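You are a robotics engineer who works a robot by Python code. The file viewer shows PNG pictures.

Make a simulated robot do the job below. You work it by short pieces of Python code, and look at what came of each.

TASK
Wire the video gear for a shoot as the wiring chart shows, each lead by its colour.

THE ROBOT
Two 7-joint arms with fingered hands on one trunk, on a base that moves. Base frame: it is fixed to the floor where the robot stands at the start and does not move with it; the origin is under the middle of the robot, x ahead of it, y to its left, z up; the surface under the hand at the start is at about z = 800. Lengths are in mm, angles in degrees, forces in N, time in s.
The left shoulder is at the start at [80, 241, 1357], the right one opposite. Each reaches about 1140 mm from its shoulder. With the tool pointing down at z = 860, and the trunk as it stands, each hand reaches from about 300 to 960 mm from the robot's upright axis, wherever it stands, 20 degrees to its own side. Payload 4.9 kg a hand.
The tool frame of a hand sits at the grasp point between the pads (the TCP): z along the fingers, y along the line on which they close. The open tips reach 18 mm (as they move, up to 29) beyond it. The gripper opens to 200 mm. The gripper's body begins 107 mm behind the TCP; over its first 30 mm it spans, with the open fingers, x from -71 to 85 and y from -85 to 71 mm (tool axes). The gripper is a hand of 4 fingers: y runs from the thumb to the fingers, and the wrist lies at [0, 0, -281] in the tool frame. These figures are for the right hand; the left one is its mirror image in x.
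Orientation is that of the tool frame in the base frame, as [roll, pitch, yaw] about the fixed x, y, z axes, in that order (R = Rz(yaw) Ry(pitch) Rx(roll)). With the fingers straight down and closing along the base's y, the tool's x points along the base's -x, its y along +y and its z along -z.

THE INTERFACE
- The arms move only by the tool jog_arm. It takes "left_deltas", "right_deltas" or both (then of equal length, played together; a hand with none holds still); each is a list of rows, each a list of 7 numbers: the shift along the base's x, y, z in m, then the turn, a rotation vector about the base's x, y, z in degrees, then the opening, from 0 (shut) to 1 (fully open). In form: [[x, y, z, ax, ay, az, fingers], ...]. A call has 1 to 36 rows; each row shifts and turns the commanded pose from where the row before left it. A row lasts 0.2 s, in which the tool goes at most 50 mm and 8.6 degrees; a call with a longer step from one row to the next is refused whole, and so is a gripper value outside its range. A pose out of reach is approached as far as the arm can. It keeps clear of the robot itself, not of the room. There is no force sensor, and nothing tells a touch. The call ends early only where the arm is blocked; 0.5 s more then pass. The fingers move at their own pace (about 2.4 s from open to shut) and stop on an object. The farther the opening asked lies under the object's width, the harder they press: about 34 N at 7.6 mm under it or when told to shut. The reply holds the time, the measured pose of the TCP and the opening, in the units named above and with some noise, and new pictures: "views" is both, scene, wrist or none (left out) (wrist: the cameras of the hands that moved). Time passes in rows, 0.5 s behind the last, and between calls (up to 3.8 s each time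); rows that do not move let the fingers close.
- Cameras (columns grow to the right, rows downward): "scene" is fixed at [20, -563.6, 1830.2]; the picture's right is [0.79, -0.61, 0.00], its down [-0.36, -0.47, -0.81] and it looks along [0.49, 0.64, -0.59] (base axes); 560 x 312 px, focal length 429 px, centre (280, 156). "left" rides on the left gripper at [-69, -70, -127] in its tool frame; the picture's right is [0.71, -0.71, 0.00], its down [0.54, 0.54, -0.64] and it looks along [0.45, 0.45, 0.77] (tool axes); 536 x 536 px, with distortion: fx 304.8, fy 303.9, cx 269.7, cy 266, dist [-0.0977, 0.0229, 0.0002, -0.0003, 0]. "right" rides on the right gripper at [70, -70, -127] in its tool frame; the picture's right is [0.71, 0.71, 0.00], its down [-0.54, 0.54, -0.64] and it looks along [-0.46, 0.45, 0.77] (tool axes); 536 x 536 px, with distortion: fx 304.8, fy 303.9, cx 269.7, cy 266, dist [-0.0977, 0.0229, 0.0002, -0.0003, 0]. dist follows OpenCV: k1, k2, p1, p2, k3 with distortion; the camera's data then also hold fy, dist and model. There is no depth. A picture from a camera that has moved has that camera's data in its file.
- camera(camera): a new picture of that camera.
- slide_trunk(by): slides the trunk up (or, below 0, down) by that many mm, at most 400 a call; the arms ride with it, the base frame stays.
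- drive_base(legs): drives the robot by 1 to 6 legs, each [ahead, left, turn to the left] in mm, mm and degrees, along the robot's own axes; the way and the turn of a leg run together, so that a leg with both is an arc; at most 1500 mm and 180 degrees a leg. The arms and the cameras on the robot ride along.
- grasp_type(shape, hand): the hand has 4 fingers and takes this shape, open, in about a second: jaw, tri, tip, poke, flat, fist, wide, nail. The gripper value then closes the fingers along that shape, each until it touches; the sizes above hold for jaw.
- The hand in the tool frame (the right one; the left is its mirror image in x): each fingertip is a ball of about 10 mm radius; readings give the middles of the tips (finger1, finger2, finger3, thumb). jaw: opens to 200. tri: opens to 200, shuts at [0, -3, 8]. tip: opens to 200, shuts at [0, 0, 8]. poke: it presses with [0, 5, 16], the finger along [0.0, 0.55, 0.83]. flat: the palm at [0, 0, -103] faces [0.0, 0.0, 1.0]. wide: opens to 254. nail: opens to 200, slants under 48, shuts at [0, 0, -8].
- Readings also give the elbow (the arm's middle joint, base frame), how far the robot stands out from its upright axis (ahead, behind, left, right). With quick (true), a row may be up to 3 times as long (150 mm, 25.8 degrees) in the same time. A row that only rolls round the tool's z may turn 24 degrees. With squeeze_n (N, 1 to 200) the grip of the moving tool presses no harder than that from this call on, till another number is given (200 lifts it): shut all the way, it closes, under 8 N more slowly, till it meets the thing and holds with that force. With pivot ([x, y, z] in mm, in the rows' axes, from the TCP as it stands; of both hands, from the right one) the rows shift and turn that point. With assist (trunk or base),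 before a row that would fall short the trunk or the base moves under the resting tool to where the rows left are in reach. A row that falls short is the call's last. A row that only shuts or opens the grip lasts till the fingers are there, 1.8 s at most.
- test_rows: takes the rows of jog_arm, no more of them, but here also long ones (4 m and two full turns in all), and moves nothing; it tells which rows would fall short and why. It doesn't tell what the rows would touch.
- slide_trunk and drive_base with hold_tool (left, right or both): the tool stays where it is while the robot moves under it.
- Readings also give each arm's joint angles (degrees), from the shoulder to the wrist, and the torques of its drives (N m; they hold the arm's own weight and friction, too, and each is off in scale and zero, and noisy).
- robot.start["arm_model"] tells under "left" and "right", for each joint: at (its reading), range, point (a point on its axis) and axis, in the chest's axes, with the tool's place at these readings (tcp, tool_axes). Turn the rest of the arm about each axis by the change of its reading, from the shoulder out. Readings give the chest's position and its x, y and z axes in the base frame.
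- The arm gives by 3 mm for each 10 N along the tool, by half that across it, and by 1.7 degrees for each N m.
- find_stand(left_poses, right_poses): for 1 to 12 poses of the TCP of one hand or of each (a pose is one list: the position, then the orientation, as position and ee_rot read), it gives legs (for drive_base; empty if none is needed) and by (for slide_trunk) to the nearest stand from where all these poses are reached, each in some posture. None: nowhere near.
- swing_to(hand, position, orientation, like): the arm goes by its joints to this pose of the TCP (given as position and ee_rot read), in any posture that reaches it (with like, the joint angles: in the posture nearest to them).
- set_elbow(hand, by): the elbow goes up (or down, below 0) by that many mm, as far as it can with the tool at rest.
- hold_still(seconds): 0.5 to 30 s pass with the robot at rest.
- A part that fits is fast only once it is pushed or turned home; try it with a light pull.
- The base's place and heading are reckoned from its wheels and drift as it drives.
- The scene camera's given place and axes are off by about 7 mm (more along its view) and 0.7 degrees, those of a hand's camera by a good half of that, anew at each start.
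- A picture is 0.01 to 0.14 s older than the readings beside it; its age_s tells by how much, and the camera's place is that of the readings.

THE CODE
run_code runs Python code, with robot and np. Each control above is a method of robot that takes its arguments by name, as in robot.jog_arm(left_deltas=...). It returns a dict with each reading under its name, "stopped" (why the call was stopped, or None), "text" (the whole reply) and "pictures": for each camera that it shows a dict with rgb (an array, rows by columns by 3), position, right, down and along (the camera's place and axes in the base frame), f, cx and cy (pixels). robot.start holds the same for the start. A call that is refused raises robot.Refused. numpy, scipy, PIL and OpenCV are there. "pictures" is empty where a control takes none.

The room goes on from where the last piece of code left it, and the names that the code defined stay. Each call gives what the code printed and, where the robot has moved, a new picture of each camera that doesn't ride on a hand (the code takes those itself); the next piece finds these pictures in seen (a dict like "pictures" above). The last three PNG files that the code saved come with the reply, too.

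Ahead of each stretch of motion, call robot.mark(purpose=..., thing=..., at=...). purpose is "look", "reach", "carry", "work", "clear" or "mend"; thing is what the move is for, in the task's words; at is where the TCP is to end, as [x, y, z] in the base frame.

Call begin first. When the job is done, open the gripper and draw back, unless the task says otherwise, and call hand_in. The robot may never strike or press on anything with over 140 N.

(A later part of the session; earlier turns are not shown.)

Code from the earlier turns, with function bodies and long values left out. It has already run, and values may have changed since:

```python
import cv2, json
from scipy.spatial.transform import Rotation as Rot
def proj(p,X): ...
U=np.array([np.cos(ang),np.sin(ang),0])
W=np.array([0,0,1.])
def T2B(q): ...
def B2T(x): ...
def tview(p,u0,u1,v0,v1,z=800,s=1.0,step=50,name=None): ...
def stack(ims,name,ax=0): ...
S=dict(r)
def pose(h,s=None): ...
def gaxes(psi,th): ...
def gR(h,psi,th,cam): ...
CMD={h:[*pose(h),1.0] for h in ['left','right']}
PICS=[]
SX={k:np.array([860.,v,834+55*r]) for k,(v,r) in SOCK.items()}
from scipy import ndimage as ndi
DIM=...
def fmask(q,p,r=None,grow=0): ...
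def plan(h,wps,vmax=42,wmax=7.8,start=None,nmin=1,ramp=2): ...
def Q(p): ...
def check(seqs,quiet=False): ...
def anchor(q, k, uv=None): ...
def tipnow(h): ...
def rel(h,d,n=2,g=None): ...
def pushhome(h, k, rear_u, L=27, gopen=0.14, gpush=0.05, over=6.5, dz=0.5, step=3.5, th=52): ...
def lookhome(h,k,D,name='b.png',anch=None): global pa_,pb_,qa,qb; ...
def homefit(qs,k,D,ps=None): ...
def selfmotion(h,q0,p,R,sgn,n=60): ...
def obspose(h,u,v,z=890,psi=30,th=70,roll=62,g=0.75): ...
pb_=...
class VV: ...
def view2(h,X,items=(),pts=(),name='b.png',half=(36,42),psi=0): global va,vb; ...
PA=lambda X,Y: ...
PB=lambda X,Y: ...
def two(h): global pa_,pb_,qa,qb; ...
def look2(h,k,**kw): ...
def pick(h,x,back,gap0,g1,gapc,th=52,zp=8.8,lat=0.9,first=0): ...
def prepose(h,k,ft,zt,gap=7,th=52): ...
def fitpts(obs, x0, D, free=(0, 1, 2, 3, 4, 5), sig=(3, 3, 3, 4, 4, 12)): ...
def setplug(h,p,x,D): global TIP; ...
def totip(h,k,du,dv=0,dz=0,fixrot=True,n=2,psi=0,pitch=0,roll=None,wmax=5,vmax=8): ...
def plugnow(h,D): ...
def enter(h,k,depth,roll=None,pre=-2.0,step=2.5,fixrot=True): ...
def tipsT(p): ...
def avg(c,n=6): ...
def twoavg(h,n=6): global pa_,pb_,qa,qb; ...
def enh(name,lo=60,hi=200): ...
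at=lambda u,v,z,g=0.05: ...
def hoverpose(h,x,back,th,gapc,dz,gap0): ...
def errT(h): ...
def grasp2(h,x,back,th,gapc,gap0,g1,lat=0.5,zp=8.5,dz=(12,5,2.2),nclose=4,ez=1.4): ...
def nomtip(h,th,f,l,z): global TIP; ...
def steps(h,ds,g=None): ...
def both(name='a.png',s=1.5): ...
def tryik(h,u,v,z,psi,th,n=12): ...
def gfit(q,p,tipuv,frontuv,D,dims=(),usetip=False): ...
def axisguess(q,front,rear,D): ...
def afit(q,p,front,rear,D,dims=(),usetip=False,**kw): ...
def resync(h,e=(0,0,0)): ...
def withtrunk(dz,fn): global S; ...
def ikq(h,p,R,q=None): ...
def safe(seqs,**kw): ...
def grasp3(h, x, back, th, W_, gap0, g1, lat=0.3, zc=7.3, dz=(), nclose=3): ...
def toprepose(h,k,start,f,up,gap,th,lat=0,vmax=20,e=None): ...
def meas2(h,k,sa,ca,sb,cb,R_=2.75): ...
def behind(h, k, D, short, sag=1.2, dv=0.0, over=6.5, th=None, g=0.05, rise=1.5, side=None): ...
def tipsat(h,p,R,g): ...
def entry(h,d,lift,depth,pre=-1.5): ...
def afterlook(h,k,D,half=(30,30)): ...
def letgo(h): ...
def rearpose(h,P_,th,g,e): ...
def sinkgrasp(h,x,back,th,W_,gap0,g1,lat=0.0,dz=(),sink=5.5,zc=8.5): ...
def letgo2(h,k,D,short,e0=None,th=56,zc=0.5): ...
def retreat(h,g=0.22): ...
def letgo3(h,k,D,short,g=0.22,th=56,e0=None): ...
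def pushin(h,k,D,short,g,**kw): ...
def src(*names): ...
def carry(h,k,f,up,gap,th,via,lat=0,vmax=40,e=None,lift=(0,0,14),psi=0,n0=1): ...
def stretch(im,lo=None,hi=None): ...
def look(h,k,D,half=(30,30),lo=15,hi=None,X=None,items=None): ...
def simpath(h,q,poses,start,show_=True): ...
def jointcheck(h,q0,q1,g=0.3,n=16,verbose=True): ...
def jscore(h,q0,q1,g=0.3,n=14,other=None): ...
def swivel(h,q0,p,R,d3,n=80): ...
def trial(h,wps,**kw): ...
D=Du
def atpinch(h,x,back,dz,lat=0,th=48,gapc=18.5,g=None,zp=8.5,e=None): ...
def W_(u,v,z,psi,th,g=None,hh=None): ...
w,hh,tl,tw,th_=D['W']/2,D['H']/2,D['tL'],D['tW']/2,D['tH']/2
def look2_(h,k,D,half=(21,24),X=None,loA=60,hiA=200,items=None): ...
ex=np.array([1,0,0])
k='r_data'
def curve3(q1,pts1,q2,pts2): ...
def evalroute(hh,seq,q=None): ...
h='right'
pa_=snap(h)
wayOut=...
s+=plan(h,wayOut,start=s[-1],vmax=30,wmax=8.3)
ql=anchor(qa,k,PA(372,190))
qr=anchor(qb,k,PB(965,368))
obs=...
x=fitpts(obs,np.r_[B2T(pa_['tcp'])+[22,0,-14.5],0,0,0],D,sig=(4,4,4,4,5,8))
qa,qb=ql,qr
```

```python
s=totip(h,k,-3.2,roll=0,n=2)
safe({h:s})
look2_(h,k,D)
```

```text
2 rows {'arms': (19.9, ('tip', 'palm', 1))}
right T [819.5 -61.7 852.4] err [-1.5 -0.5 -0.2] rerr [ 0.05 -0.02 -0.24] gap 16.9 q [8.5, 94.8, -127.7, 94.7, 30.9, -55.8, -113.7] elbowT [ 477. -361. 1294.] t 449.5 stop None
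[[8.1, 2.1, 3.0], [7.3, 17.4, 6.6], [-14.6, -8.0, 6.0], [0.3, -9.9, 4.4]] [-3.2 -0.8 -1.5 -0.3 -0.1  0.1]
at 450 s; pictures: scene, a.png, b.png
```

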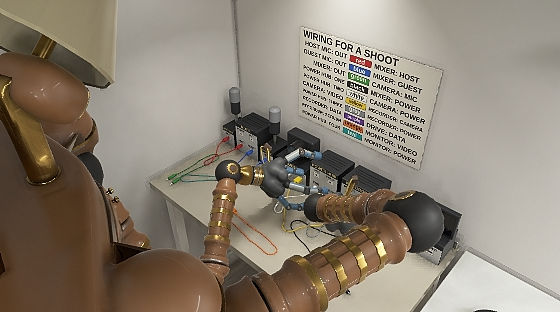

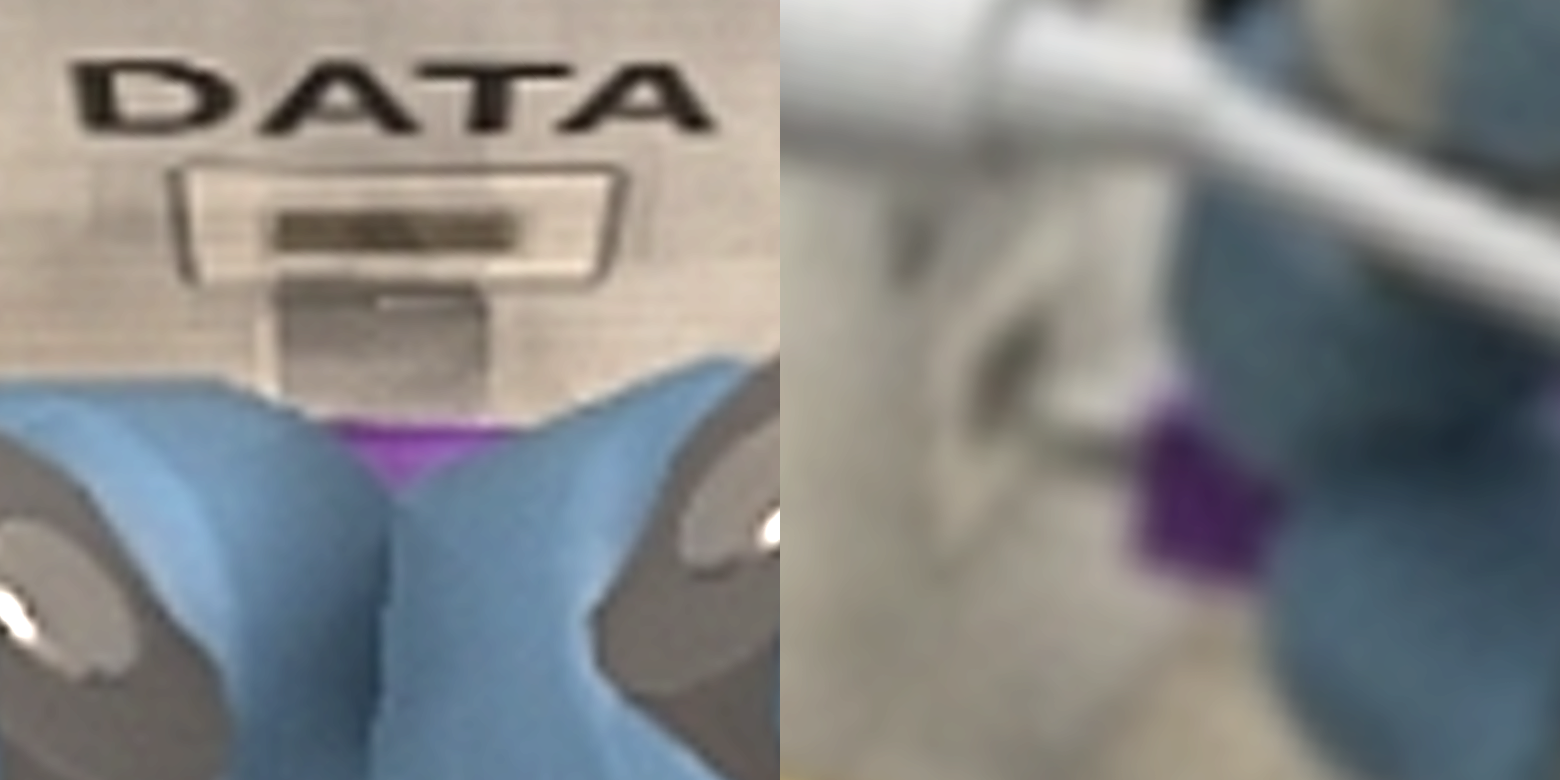

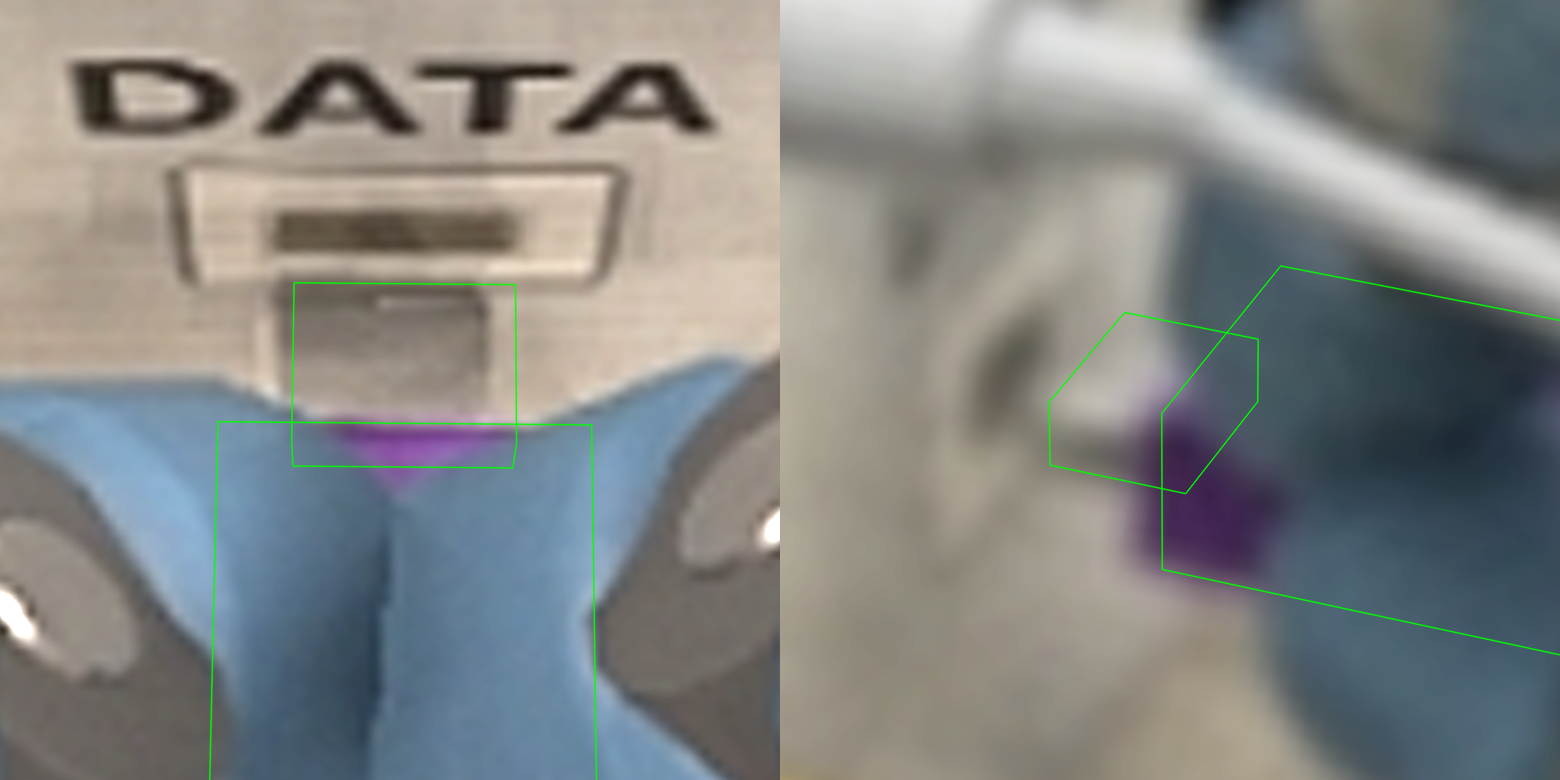

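```python
ql=anchor(qa,k,PA(396,231)); qr=anchor(qb,k,PB(1008,372))
obs=[(ql,PA(270,282),(tl,tw,th_)),(ql,PA(494,282),(tl,-tw,th_)),(ql,PA(268,400),(2,tw,th_),ex),(ql,PA(497,400),(2,-tw,th_),ex),(ql,PA(420,422),(0,0,hh),np.array([0,1,0])),
 (ql,np.array([398.7,412])/1.5,(-35,0,0),ex),
 (qr,PB(1128,418),(0,w,hh)),(qr,PB(1126,572),(0,w,-hh)),(qr,PB(1245,595),(-10,w,-hh),ex),
 (qr,PB(1075,413),(4,tw,th_),ex),(qr,PB(1075,474),(4,tw,-th_),ex)]
x=fitpts(obs,plugnow(h,D),D,sig=(4,4,4,2,2,2)); print(x.round(1)); setplug(h,pa_,x,D); d=(tipnow(h)[:3]-SX[k]); print('tip-socket',d.round(1))
qa,qb=ql,qr; view2(h,T2B(SX[k]+[-9,0,0]),half=(21,24),items=[(x,D)])
```

```text
anchor r_data [-0.55  0.25] 1.0
anchor r_data [0.74 1.32] 1.0
res px [ 0.1 -0.2  0.  -0.1 -0.1  0.2  0.   0.   0.2  0.2  0.1  0.4  0.1  0.1  0.2] sd [0.2 0.1 0.3 0.4 1.3 1.7]
[843.3 -61.6 840.2  -0.3   0.2  -0.1]
tip-socket [-3.7  0.7 -0. ]
at 450 s; pictures: b.png
```

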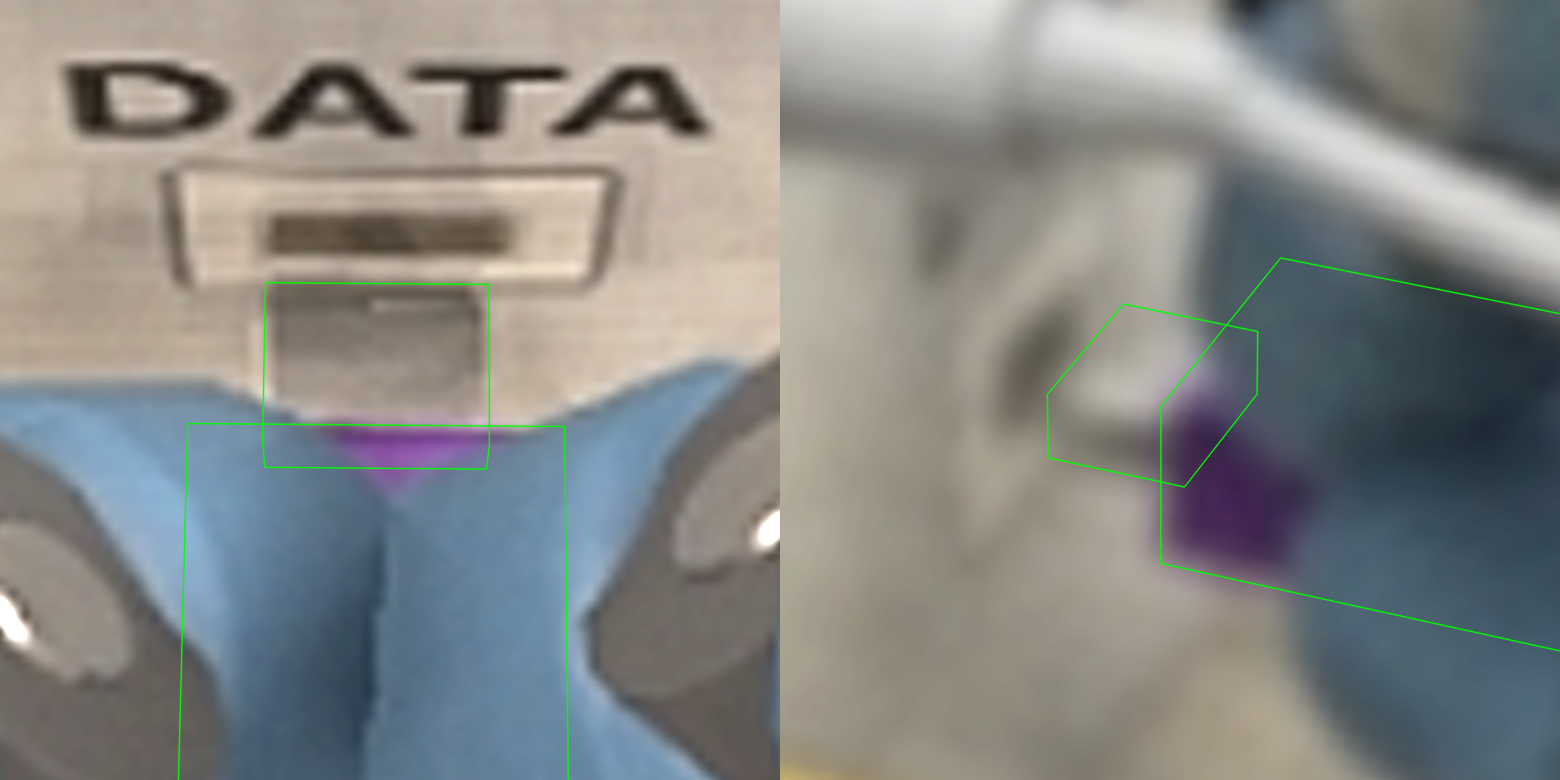

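```python
s=steps(h,[(2.3,-0.8,0.2),(4.6,-0.8,0.2),(6.8,-0.8,0.2),(9,-0.8,0.2)])
robot.mark(purpose='work',thing='purple lead into the recorder DATA socket',at=(pose(h)[0]+U*13).tolist())
safe({h:s})
look(h,k,D)
```

```text
4 rows {'dev': (2.9, ('right', 'rec', 'tip', 3)), 'arms': (20.2, ('tip', 'palm', 3))}
right T [823.6 -61.6 853. ] err [-6.3  0.4  0.2] rerr [ 0.    0.05 -0.3 ] gap 16.9 q [8.3, 94.6, -127.7, 93.4, 31.6, -54.9, -114.5] elbowT [ 470. -363. 1295.] t 451.0 stop None
[[8.1, 2.1, 3.0], [7.3, 17.4, 6.6], [-16.1, -7.9, 6.2], [0.3, -9.9, 4.4]]
[[828.8, -68.7, 854.3], [824.0, -79.3, 843.7], [824.3, -44.8, 844.2], [831.6, -54.7, 855.3]]
at 451 s; pictures: scene, b.png
```

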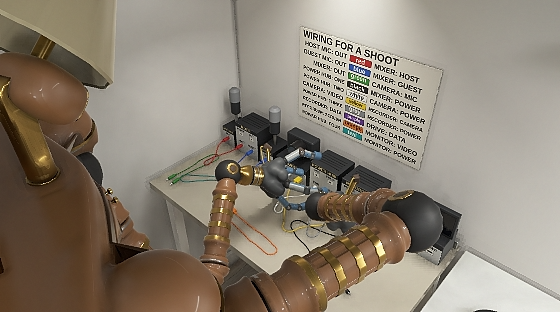

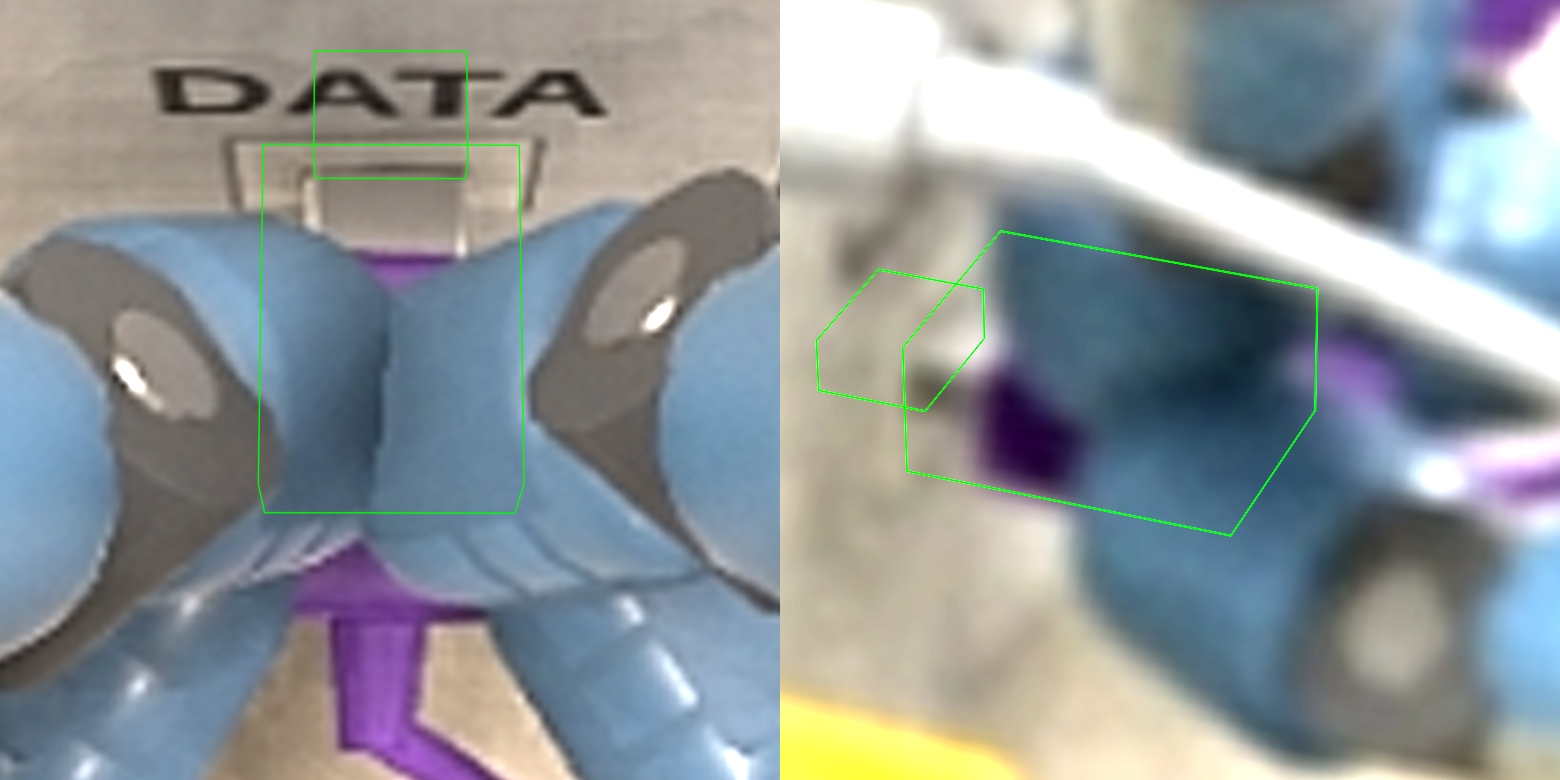

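```python
view2(h,T2B(SX[k]+[-6,0,0]),half=(17,22))
stack([va.img(),stretch(vb.img(gain=False),20,170)],'b.png',1)
```

```text
at 451 s; pictures: b.png
```

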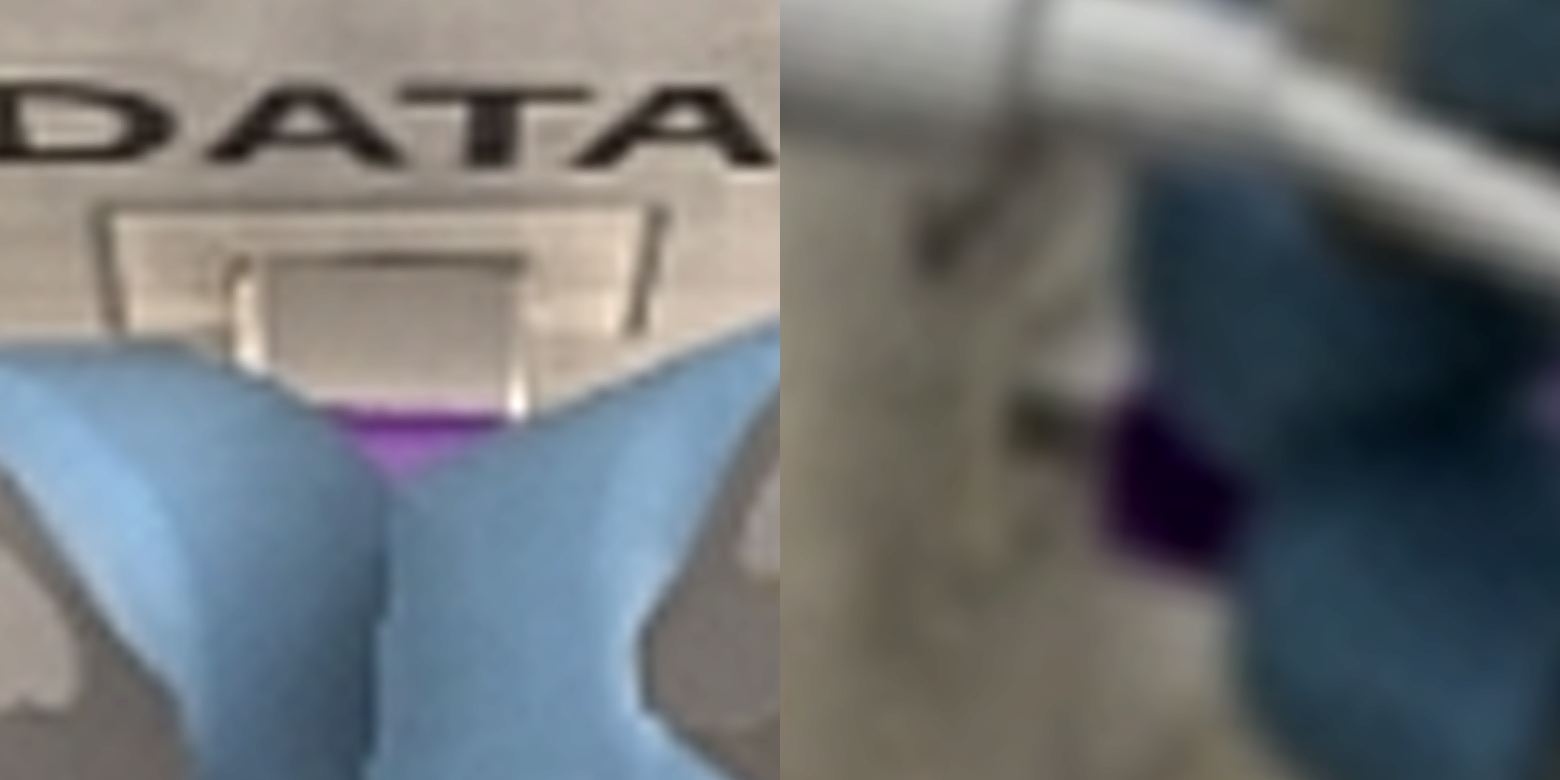

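```python
qr2=dict(qr); qr2['rgb']=pb_['rgb']
imgs=[]
for kk,DD in (('r_camera',DIM['hdmi']),):
    v_=VV(qr2,T2B(SX[kk]+[-14,0,0]),26); imgs.append(stretch(v_.img([(np.r_[SX[kk],0,0,0],DD)],gain=False),15,190))
v_=VV(qr2,T2B(SX[k]+[-14,0,0]),26); imgs.append(stretch(v_.img([(np.r_[SX[k]+[-8,0,0],0,0,0],D)],gain=False),15,170))
stack(imgs,'b.png',1)
```

```text
at 451 s; pictures: b.png
```

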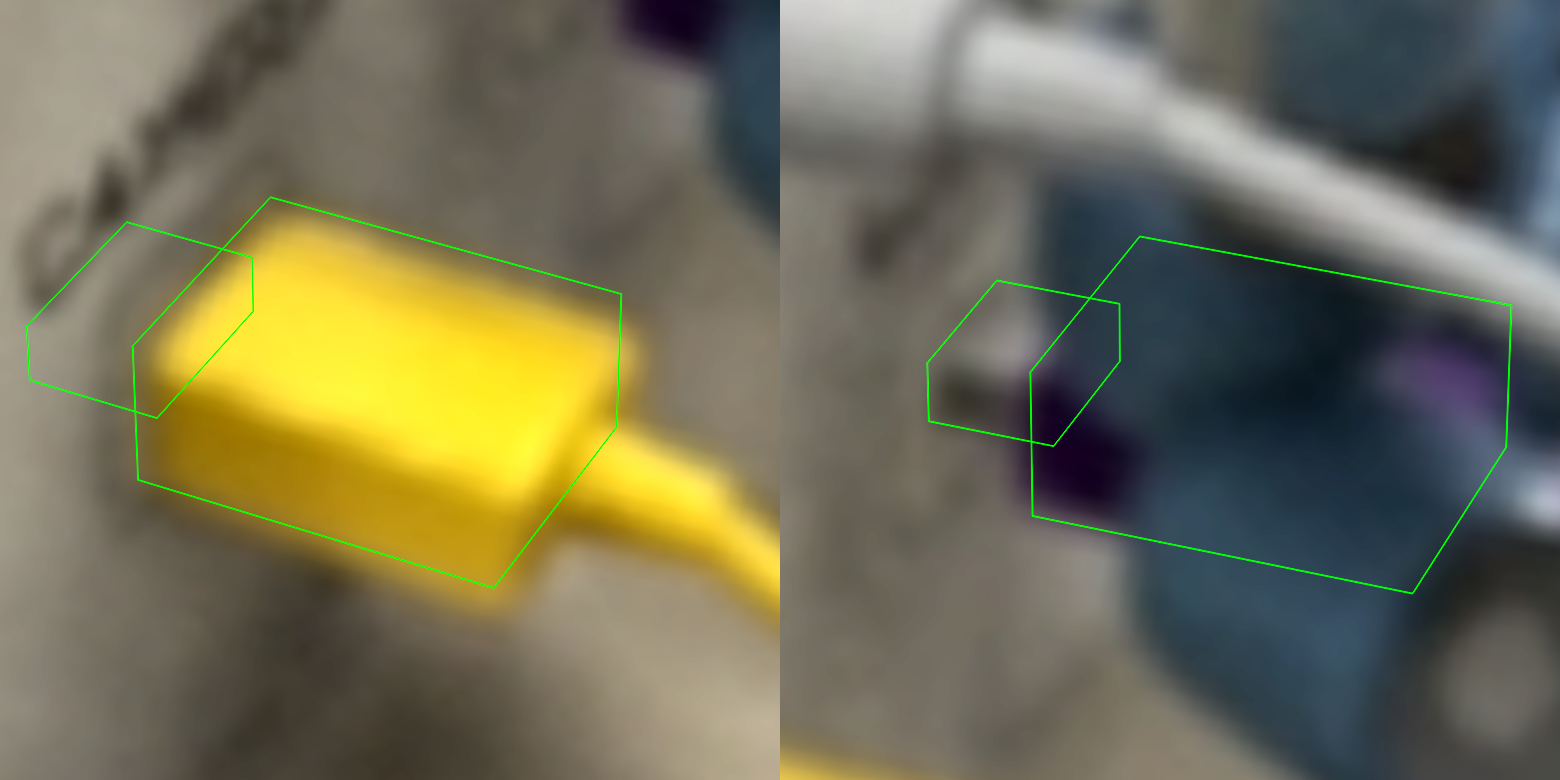

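```python
s=steps(h,[(-3.8,0.1,-0.3),(-3.8,0,-1.1),(-1.8,0,-1.1),(0.5,0,-1.1)])
safe({h:s})
look(h,k,D)
```

```text
4 rows {'dev': (2.4, ('right', 'rec', 'tip', 3)), 'arms': (19.9, ('tip', 'palm', 2))}
right T [824.1 -61.5 853. ] err [-6.4  0.5  1.3] rerr [-0.04  0.12 -0.25] gap 16.9 q [8.3, 94.6, -127.7, 93.3, 31.7, -54.8, -114.6] elbowT [ 470. -363. 1295.] t 454.4 stop None
[[8.3, 1.8, 2.1], [7.3, 17.4, 6.6], [-16.1, -7.9, 6.2], [0.3, -9.9, 4.4]]
[[828.8, -68.5, 855.2], [824.4, -79.1, 843.7], [824.7, -44.7, 844.2], [832.1, -54.5, 855.3]]
at 455 s; pictures: scene, b.png
```

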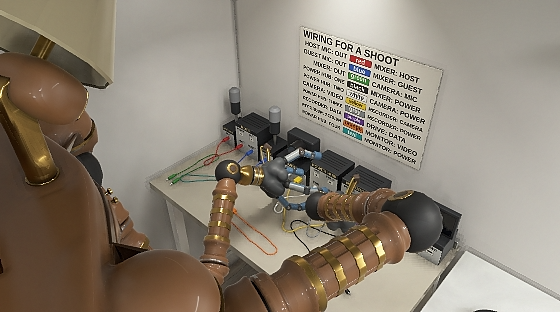

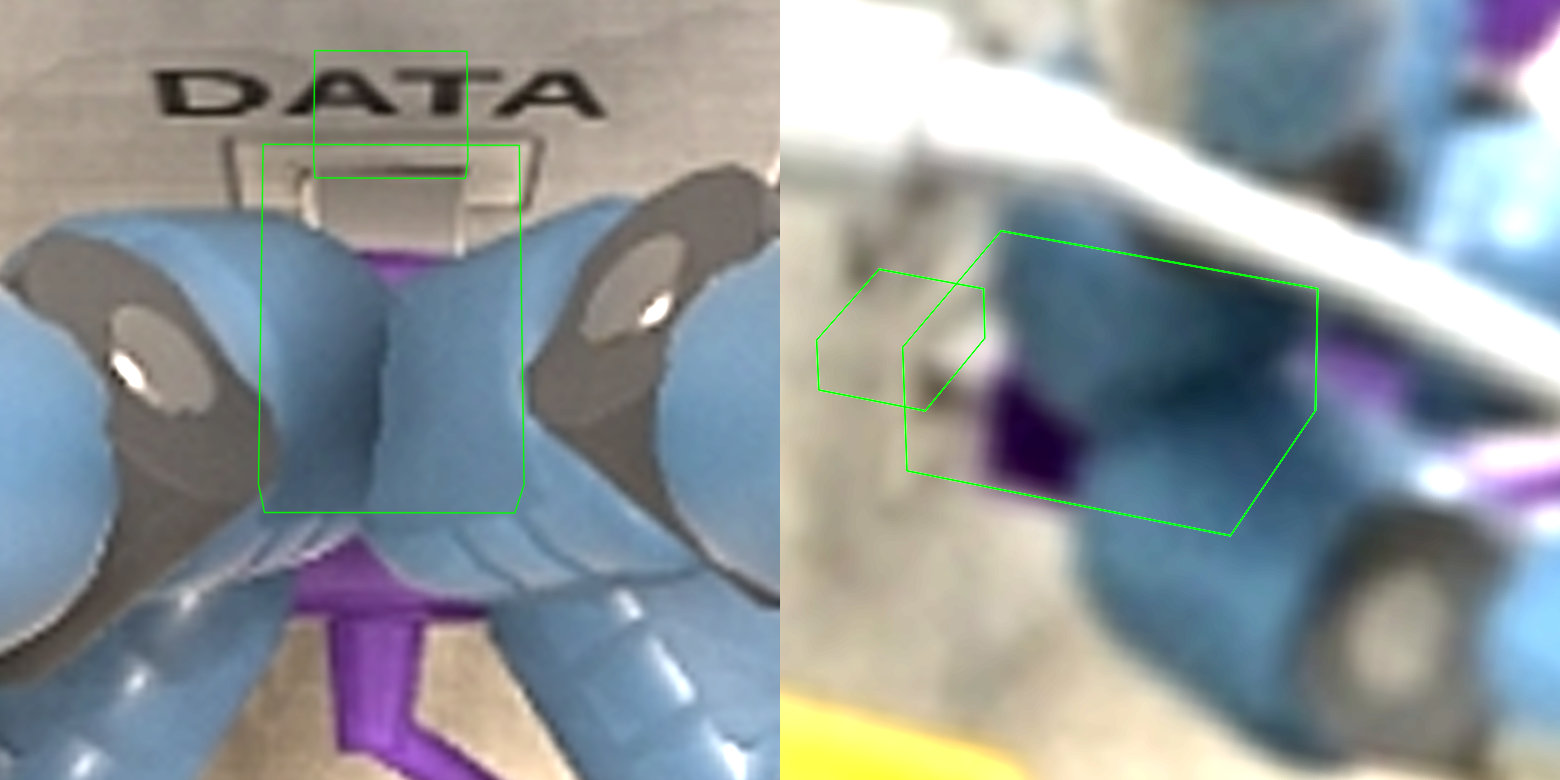

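```python
def zoom(i,X,half=14,N=390,up=None,lo=None,hi=None):
    p=PICS[i]; v_=VV(Q(p),T2B(X),half,up=up,N=N); im=v_.img(gain=False); 
    im=stretch(im,np.percentile(im,1) if lo is None else lo,np.percentile(im,99.5) if hi is None else hi); im=np.ascontiguousarray(im); cv2.putText(im,str(i),(5,20),0,0.6,(255,0,0),1); return im
def seers(X,dirv=None,lo=0,hi=None,mind=0,maxd=330):
    out=[]
    for i,p in enumerate(PICS[:hi]):
        if i<lo or 'dist' not in p: continue
        Xb=T2B(X); uv=proj(p,Xb); dd=p['position']-Xb; n=np.linalg.norm(dd)
        if not(10<uv[0]<526 and 10<uv[1]<415) or n>maxd: continue
        if fmask(p,p,grow=1)[int(uv[1]),int(uv[0])]: continue
        out.append((i,round(n),round(float(dd@T2B(dirv)/n),2) if dirv is not None else 0))
    return out
print(len(PICS))
a=seers([541,473,806],[-0.95,-0.3,0],hi=300,maxd=500); print(sorted(a,key=lambda t:-t[2])[:12])
b=seers(SX['r_data'],[-1,0,0],maxd=300); print(sorted(b,key=lambda t:-t[2]/t[1])[:12])
c=seers(SX['drive'],[-1,0,0],maxd=300); print(sorted(c,key=lambda t:-t[2]/t[1])[:12])
```

```text
360
[(210, 249, -0.17), (4, 380, -0.18), (179, 252, -0.28), (187, 242, -0.31), (181, 239, -0.32), (183, 236, -0.32), (185, 241, -0.33), (188, 235, -0.33)]
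[(239, 190, 0.59), (236, 190, 0.57), (238, 194, 0.57), (24, 202, 0.59), (22, 204, 0.59), (232, 201, 0.58), (38, 197, 0.56), (30, 195, 0.55), (32, 195, 0.55), (36, 199, 0.55), (228, 214, 0.59), (28, 196, 0.54)]
[(24, 189, 0.64), (58, 175, 0.59), (38, 181, 0.61), (22, 190, 0.64), (36, 183, 0.6), (56, 177, 0.58), (44, 174, 0.57), (30, 181, 0.59), (32, 181, 0.59), (28, 182, 0.59), (46, 174, 0.56), (48, 174, 0.56)]
at 455 s; pictures: none, as the robot has not moved
```

```python
r1=[zoom(i,SX['r_data']) for i in (239,24,228)]+[zoom(i,SX['r_camera']) for i in (239,)]
r2=[zoom(i,SX['drive']) for i in (24,58,38)]+[zoom(i,SX['r_screen']) for i in (239,)]
stack([np.concatenate(r1,1),np.concatenate(r2,1)],'a.png',0)
idx=[i for i in range(335,360) if 'dist' in PICS[i]]; print([(i,B2T(PICS[i]['tcp']).round().tolist()) for i in idx])
f_=-gaxes(18,0)[0]
r1=[zoom(i,[545,474,806],up=f_) for i in (210,179)]+[zoom(i,[561,442,806],up=f_) for i in (210,179)]
stack([np.concatenate(r1,1)],'b.png',0)
```

```text
code187:3: RuntimeWarning: invalid value encountered in divide
  return np.clip((g-lo)/(hi-lo)*255,0,255).astype(np.uint8)
code187:3: RuntimeWarning: invalid value encountered in cast
  return np.clip((g-lo)/(hi-lo)*255,0,255).astype(np.uint8)
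[(335, [808.0, -145.0, 856.0]), (336, [778.0, -310.0, 906.0]), (337, [813.0, -147.0, 855.0]), (338, [778.0, -310.0, 906.0]), (339, [821.0, -147.0, 855.0]), (340, [778.0, -310.0, 906.0]), (341, [829.0, -145.0, 856.0]), (342, [776.0, -311.0, 908.0]), (343, [820.0, -145.0, 859.0]), (344, [777.0, -311.0, 907.0]), (346, [777.0, -311.0, 907.0]), (347, [776.0, 104.0, 935.0]), (349, [660.0, -114.0, 851.0]), (350, [777.0, 105.0, 936.0]), (351, [660.0, -115.0, 830.0]), (352, [811.0, -62.0, 855.0]), (353, [777.0, 105.0, 936.0]), (354, [819.0, -62.0, 852.0]), (355, [777.0, 105.0, 936.0]), (356, [824.0, -62.0, 853.0]), (357, [776.0, 105.0, 937.0]), (358, [824.0, -61.0, 853.0]), (359, [775.0, 105.0, 937.0])]
at 455 s; pictures: a.png, b.png
```

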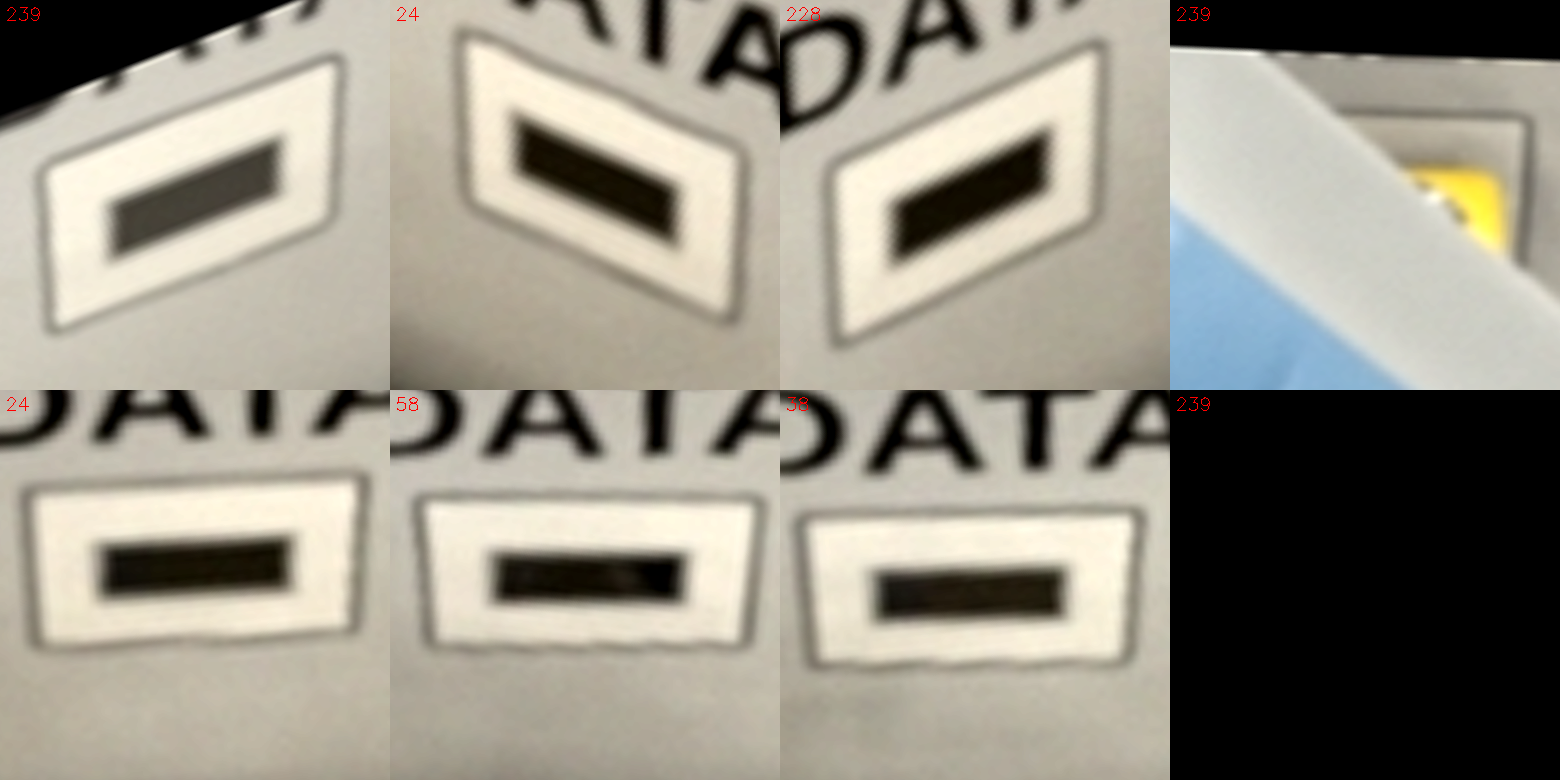

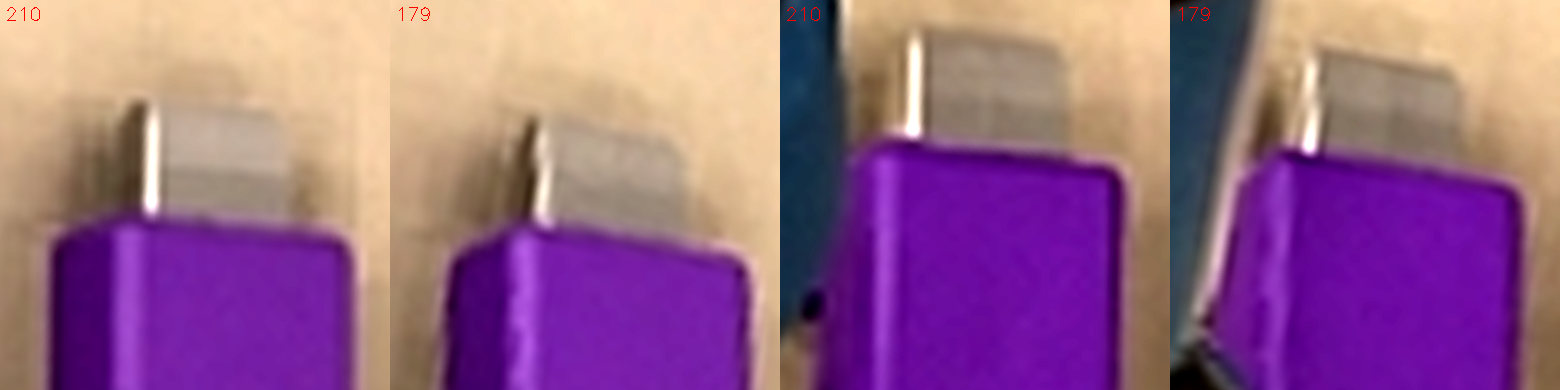

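```python
s=steps(h,[(-5,0,0.5),(-5.5,-0.2,2.1),(-3.2,-0.3,2.1),(-0.8,-0.4,2.1)])
safe({h:s})
look(h,k,D)
stack([zoom(i,B2T(PICS[i]['tcp']+PICS[i]['R']@(gR('right',0,48,'top').T@T2B([28,0,-14]))),up=PICS[i]['R']@(gR('right',0,48,'top').T@U),half=12) for i in (124,162,351,352)],'a.png',1)
```

```text
4 rows {'dev': (3.2, ('right', 'rec', 'tip', 3)), 'arms': (20.1, ('tip', 'palm', 0))}
right T [825.1 -61.6 854.7] err [-4.5  0.7  0.9] rerr [-0.04  0.12 -0.25] gap 16.9 q [8.4, 94.7, -127.6, 93.4, 31.7, -54.8, -114.7] elbowT [ 473. -359. 1295.] t 457.8 stop None
[[7.6, 2.6, 2.7], [7.3, 17.4, 6.6], [-16.1, -7.9, 6.2], [0.3, -9.9, 4.4]]
[[829.6, -68.8, 855.7], [825.5, -79.3, 845.4], [825.8, -44.9, 845.9], [833.2, -54.7, 857.0]]
at 458 s; pictures: scene, b.png, a.png
```

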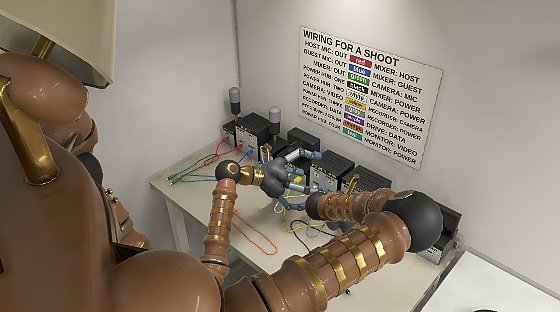

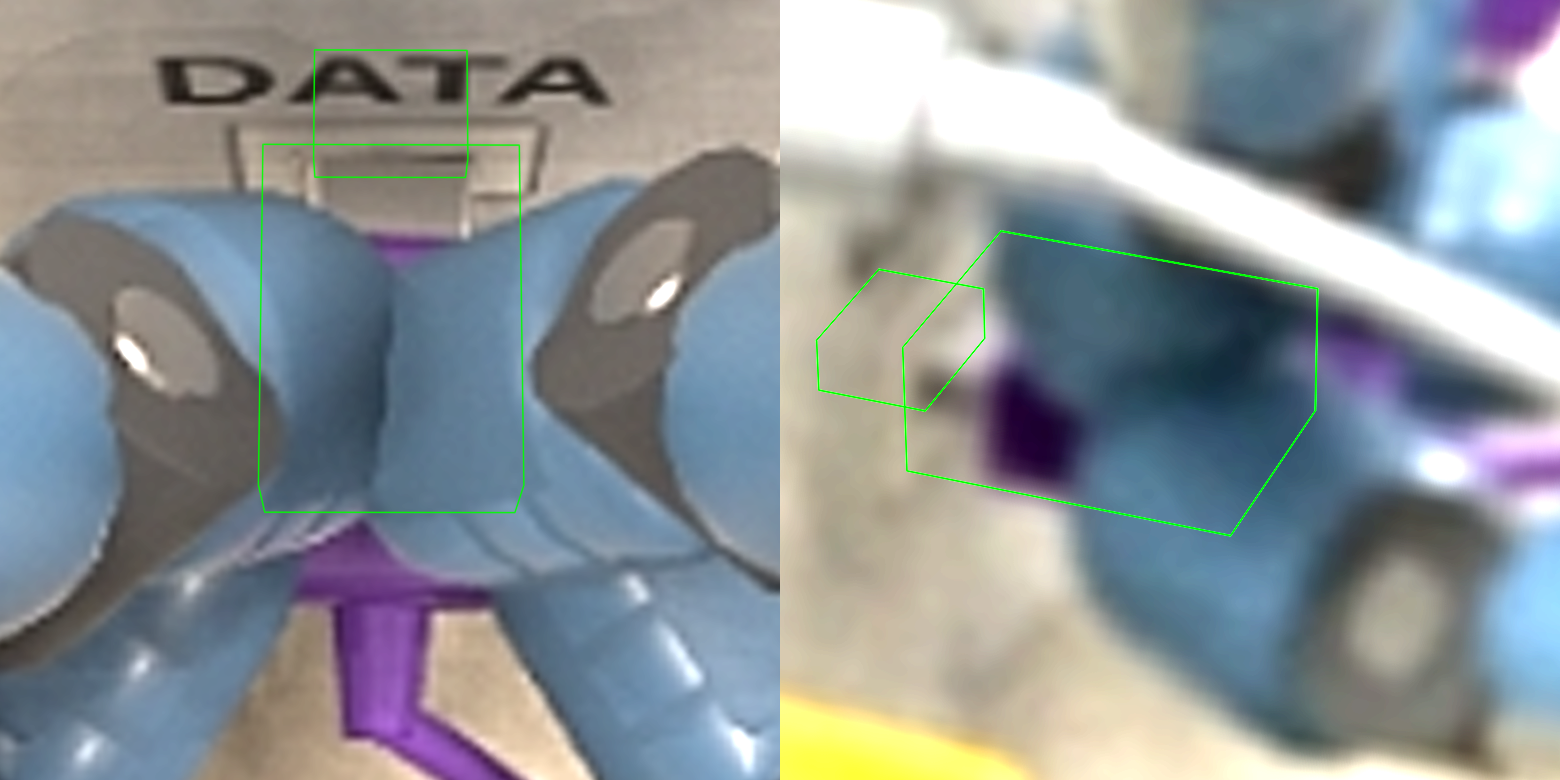

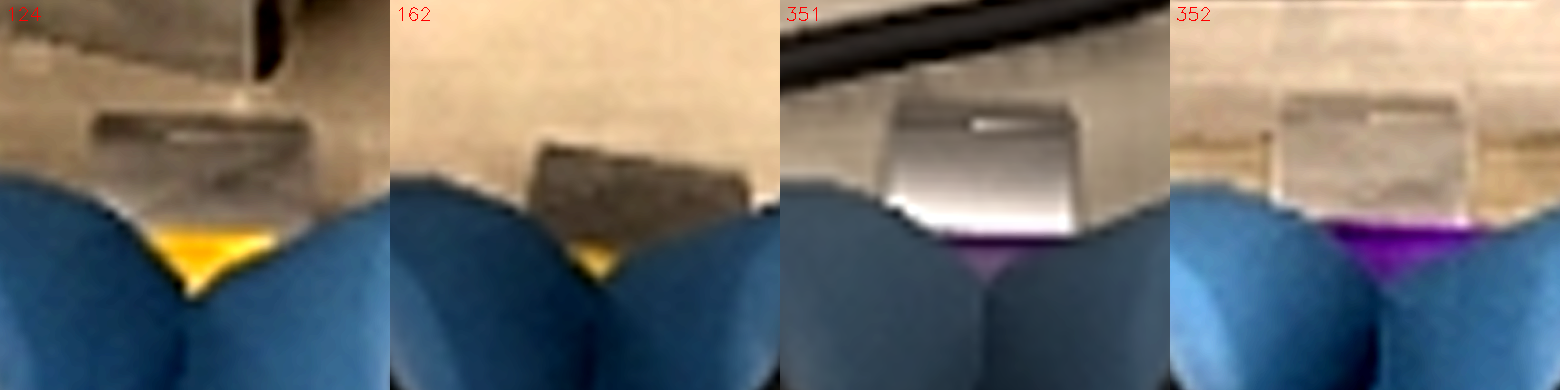

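```python
def edge(q,z,a,b,r=1.2,chan=None,sign=0):
    # straight edge near the T-plane segment a-b at height z -> angle to the segment and offset
    a=np.array(a,float);b=np.array(b,float);t=(b-a)/np.linalg.norm(b-a);n=np.array([t[1],-t[0]]); ss=np.linspace(0,np.linalg.norm(b-a),15); oo=np.arange(-r,r+.01,.05)
    P_=a+ss[:,None,None]*t+oo[None,:,None]*n; X=T2B(np.concatenate([P_,np.full(P_.shape[:2]+(1,),z)],-1)); uv=proj(q,X)
    im=q['rgb'].astype(float); g=im.mean(2) if chan is None else im@np.array(chan,float)
    pr=ndi.map_coordinates(g,[uv[...,1],uv[...,0]],order=3); d=np.gradient(pr,axis=1); d=np.abs(d) if sign==0 else np.maximum(d*sign,0); d=np.maximum(d-0.4*d.max(1,keepdims=True),0)
    o=(d*oo).sum(1)/d.sum(1); c=np.polyfit(ss,o,1); return round(np.degrees(c[0]),1),round(o.mean(),2),round(np.std(o-np.polyval(c,ss)),2)
ims=[]
for i in (352,354,356,360):
    q=Q(PICS[i]); t=B2T(PICS[i]['tcp']); im=tview(q,t[0]-20,t[0]+40,-80,-44,z=t[2]-9,s=11,step=5); ims.append(im[:660,:396]); print(i,t.round(1))
stack(ims,'a.png',1)
```

```text
352 [811.4 -62.3 854.7]
354 [819.5 -61.7 852.4]
356 [823.6 -61.6 853. ]
360 [825.1 -61.6 854.7]
at 458 s; pictures: a.png
```

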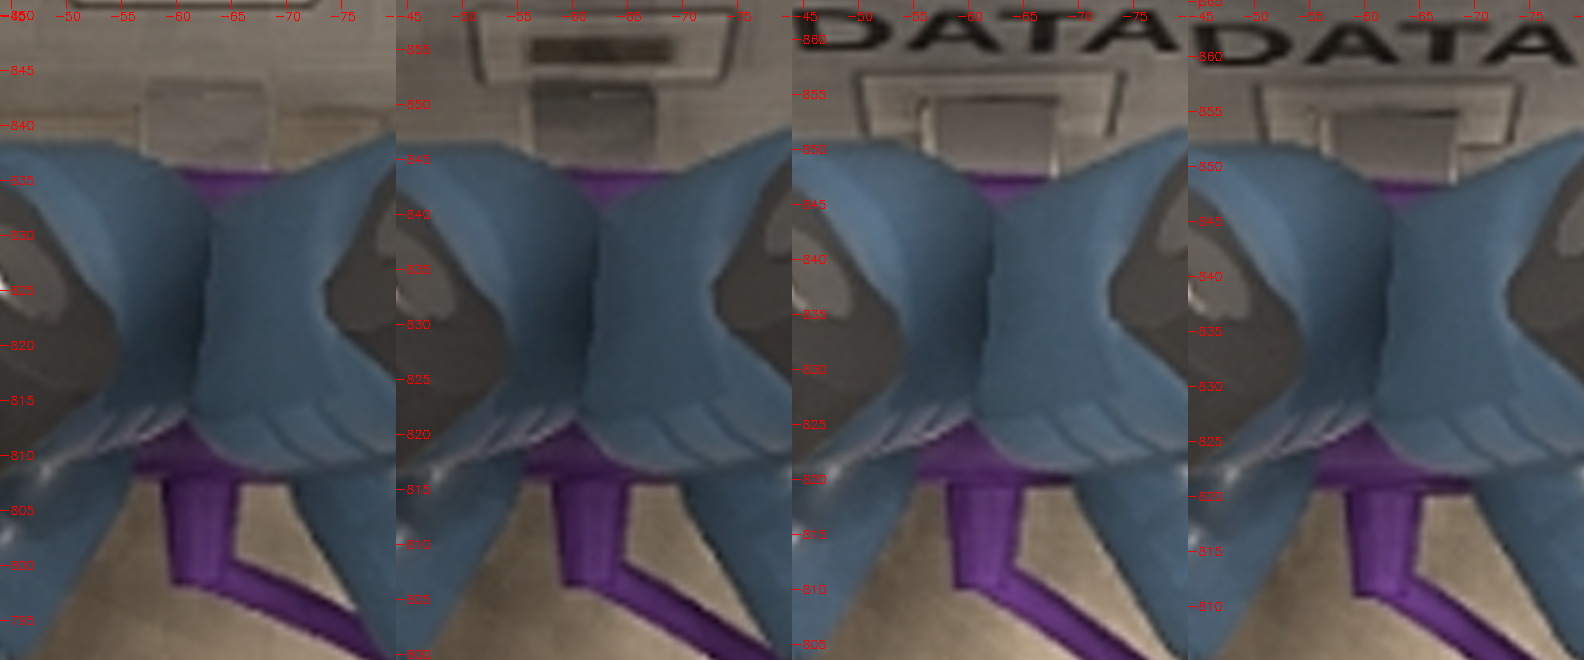

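```python
for i in (352,354,356,358,360):
    q=Q(PICS[i]); t=B2T(PICS[i]['tcp']); z=t[2]-9; pur=[1,-2,1]
    def best_(u0,v0,v1,**kw):
        a=edge(q,z,(u0,v0),(u0,v1),r=1.8,**kw); return edge(q,z,(u0-a[1],v0),(u0-a[1],v1),r=1.0,**kw)
    vc=t[1]-0.6
    print(i,'front',best_(t[0]+24,vc+2,vc-3.5),'rear',best_(t[0]-3.8,vc+6,vc+4.8),best_(t[0]-3.8,vc-3.5,vc-7),'tipend',best_(t[0]+31.8,vc+4.5,vc-4.5,sign=-1) if i<356 else None,
      'frame',best_(t[0]+(33 if i>355 else 39.2 if i==354 else 0),vc+9,vc-9,sign=1) if i>353 else None)
```

```text
352 front (np.float64(4.2), np.float64(-0.0), np.float64(0.07)) rear (np.float64(14.3), np.float64(0.04), np.float64(0.05)) (np.float64(0.6), np.float64(0.01), np.float64(0.02)) tipend (np.float64(2.6), np.float64(-0.02), np.float64(0.06)) frame None
354 front (np.float64(4.1), np.float64(-0.0), np.float64(0.11)) rear (np.float64(16.5), np.float64(0.08), np.float64(0.02)) (np.float64(-1.0), np.float64(0.02), np.float64(0.05)) tipend (np.float64(2.7), np.float64(-0.01), np.float64(0.05)) frame (np.float64(0.1), np.float64(0.4), np.float64(0.1))
356 front (np.float64(4.4), np.float64(-0.0), np.float64(0.12)) rear (np.float64(-14.1), np.float64(0.04), np.float64(0.1)) (np.float64(-8.7), np.float64(0.13), np.float64(0.07)) tipend None frame (np.float64(-1.0), np.float64(0.0), np.float64(0.02))
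358 front (np.float64(2.8), np.float64(-0.03), np.float64(0.06)) rear (np.float64(2.3), np.float64(-0.0), np.float64(0.02)) (np.float64(-7.4), np.float64(0.29), np.float64(0.06)) tipend None frame (np.float64(-0.8), np.float64(0.67), np.float64(0.03))
360 front (np.float64(6.3), np.float64(-0.03), np.float64(0.08)) rear (np.float64(4.4), np.float64(0.11), np.float64(0.03)) (np.float64(-1.8), np.float64(0.45), np.float64(0.01)) tipend None frame (np.float64(2.3), np.float64(-0.44), np.float64(0.47))
at 458 s; pictures: none, as the robot has not moved
```

```python
e=errT(h); lag=-e[0]-1.5
Xt=T2B(SX[k]); Rr=Rot.from_rotvec(U*np.radians(-5.5)).as_matrix(); c=CMD[h]
arm=T2B([-32.3,0,13.5])   # TCP from the tip
s=[(c[0]-U*(lag+2.5)-W*0.3,c[1],c[2]),(c[0]-U*(lag+3.8)-W*0.8+(Rr@arm-arm),Rr@c[1],c[2])]
robot.mark(purpose='mend',thing='purple lead at the recorder DATA socket',at=s[-1][0].tolist())
safe({h:s})
two(h); view2(h,T2B(SX[k]+[-9,0,0]),half=(21,24)); print(S['right_fingertips'])
```

```text
2 rows {'arms': (8.1, ('tip', 'palm', 1))}
right T [822.  -61.1 853. ] err [-0.9 -0.   0. ] rerr [ 0.31 -0.26 -0.05] gap 16.6 q [7.3, 93.6, -126.4, 93.2, 32.6, -59.9, -119.5] elbowT [ 479. -351. 1284.] t 459.2 stop None
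[[7.6, 2.6, 2.7], [7.3, 17.4, 6.6], [-15.3, -8.3, 5.6], [0.3, -9.9, 4.4]]
at 459 s; pictures: scene, b.png
```

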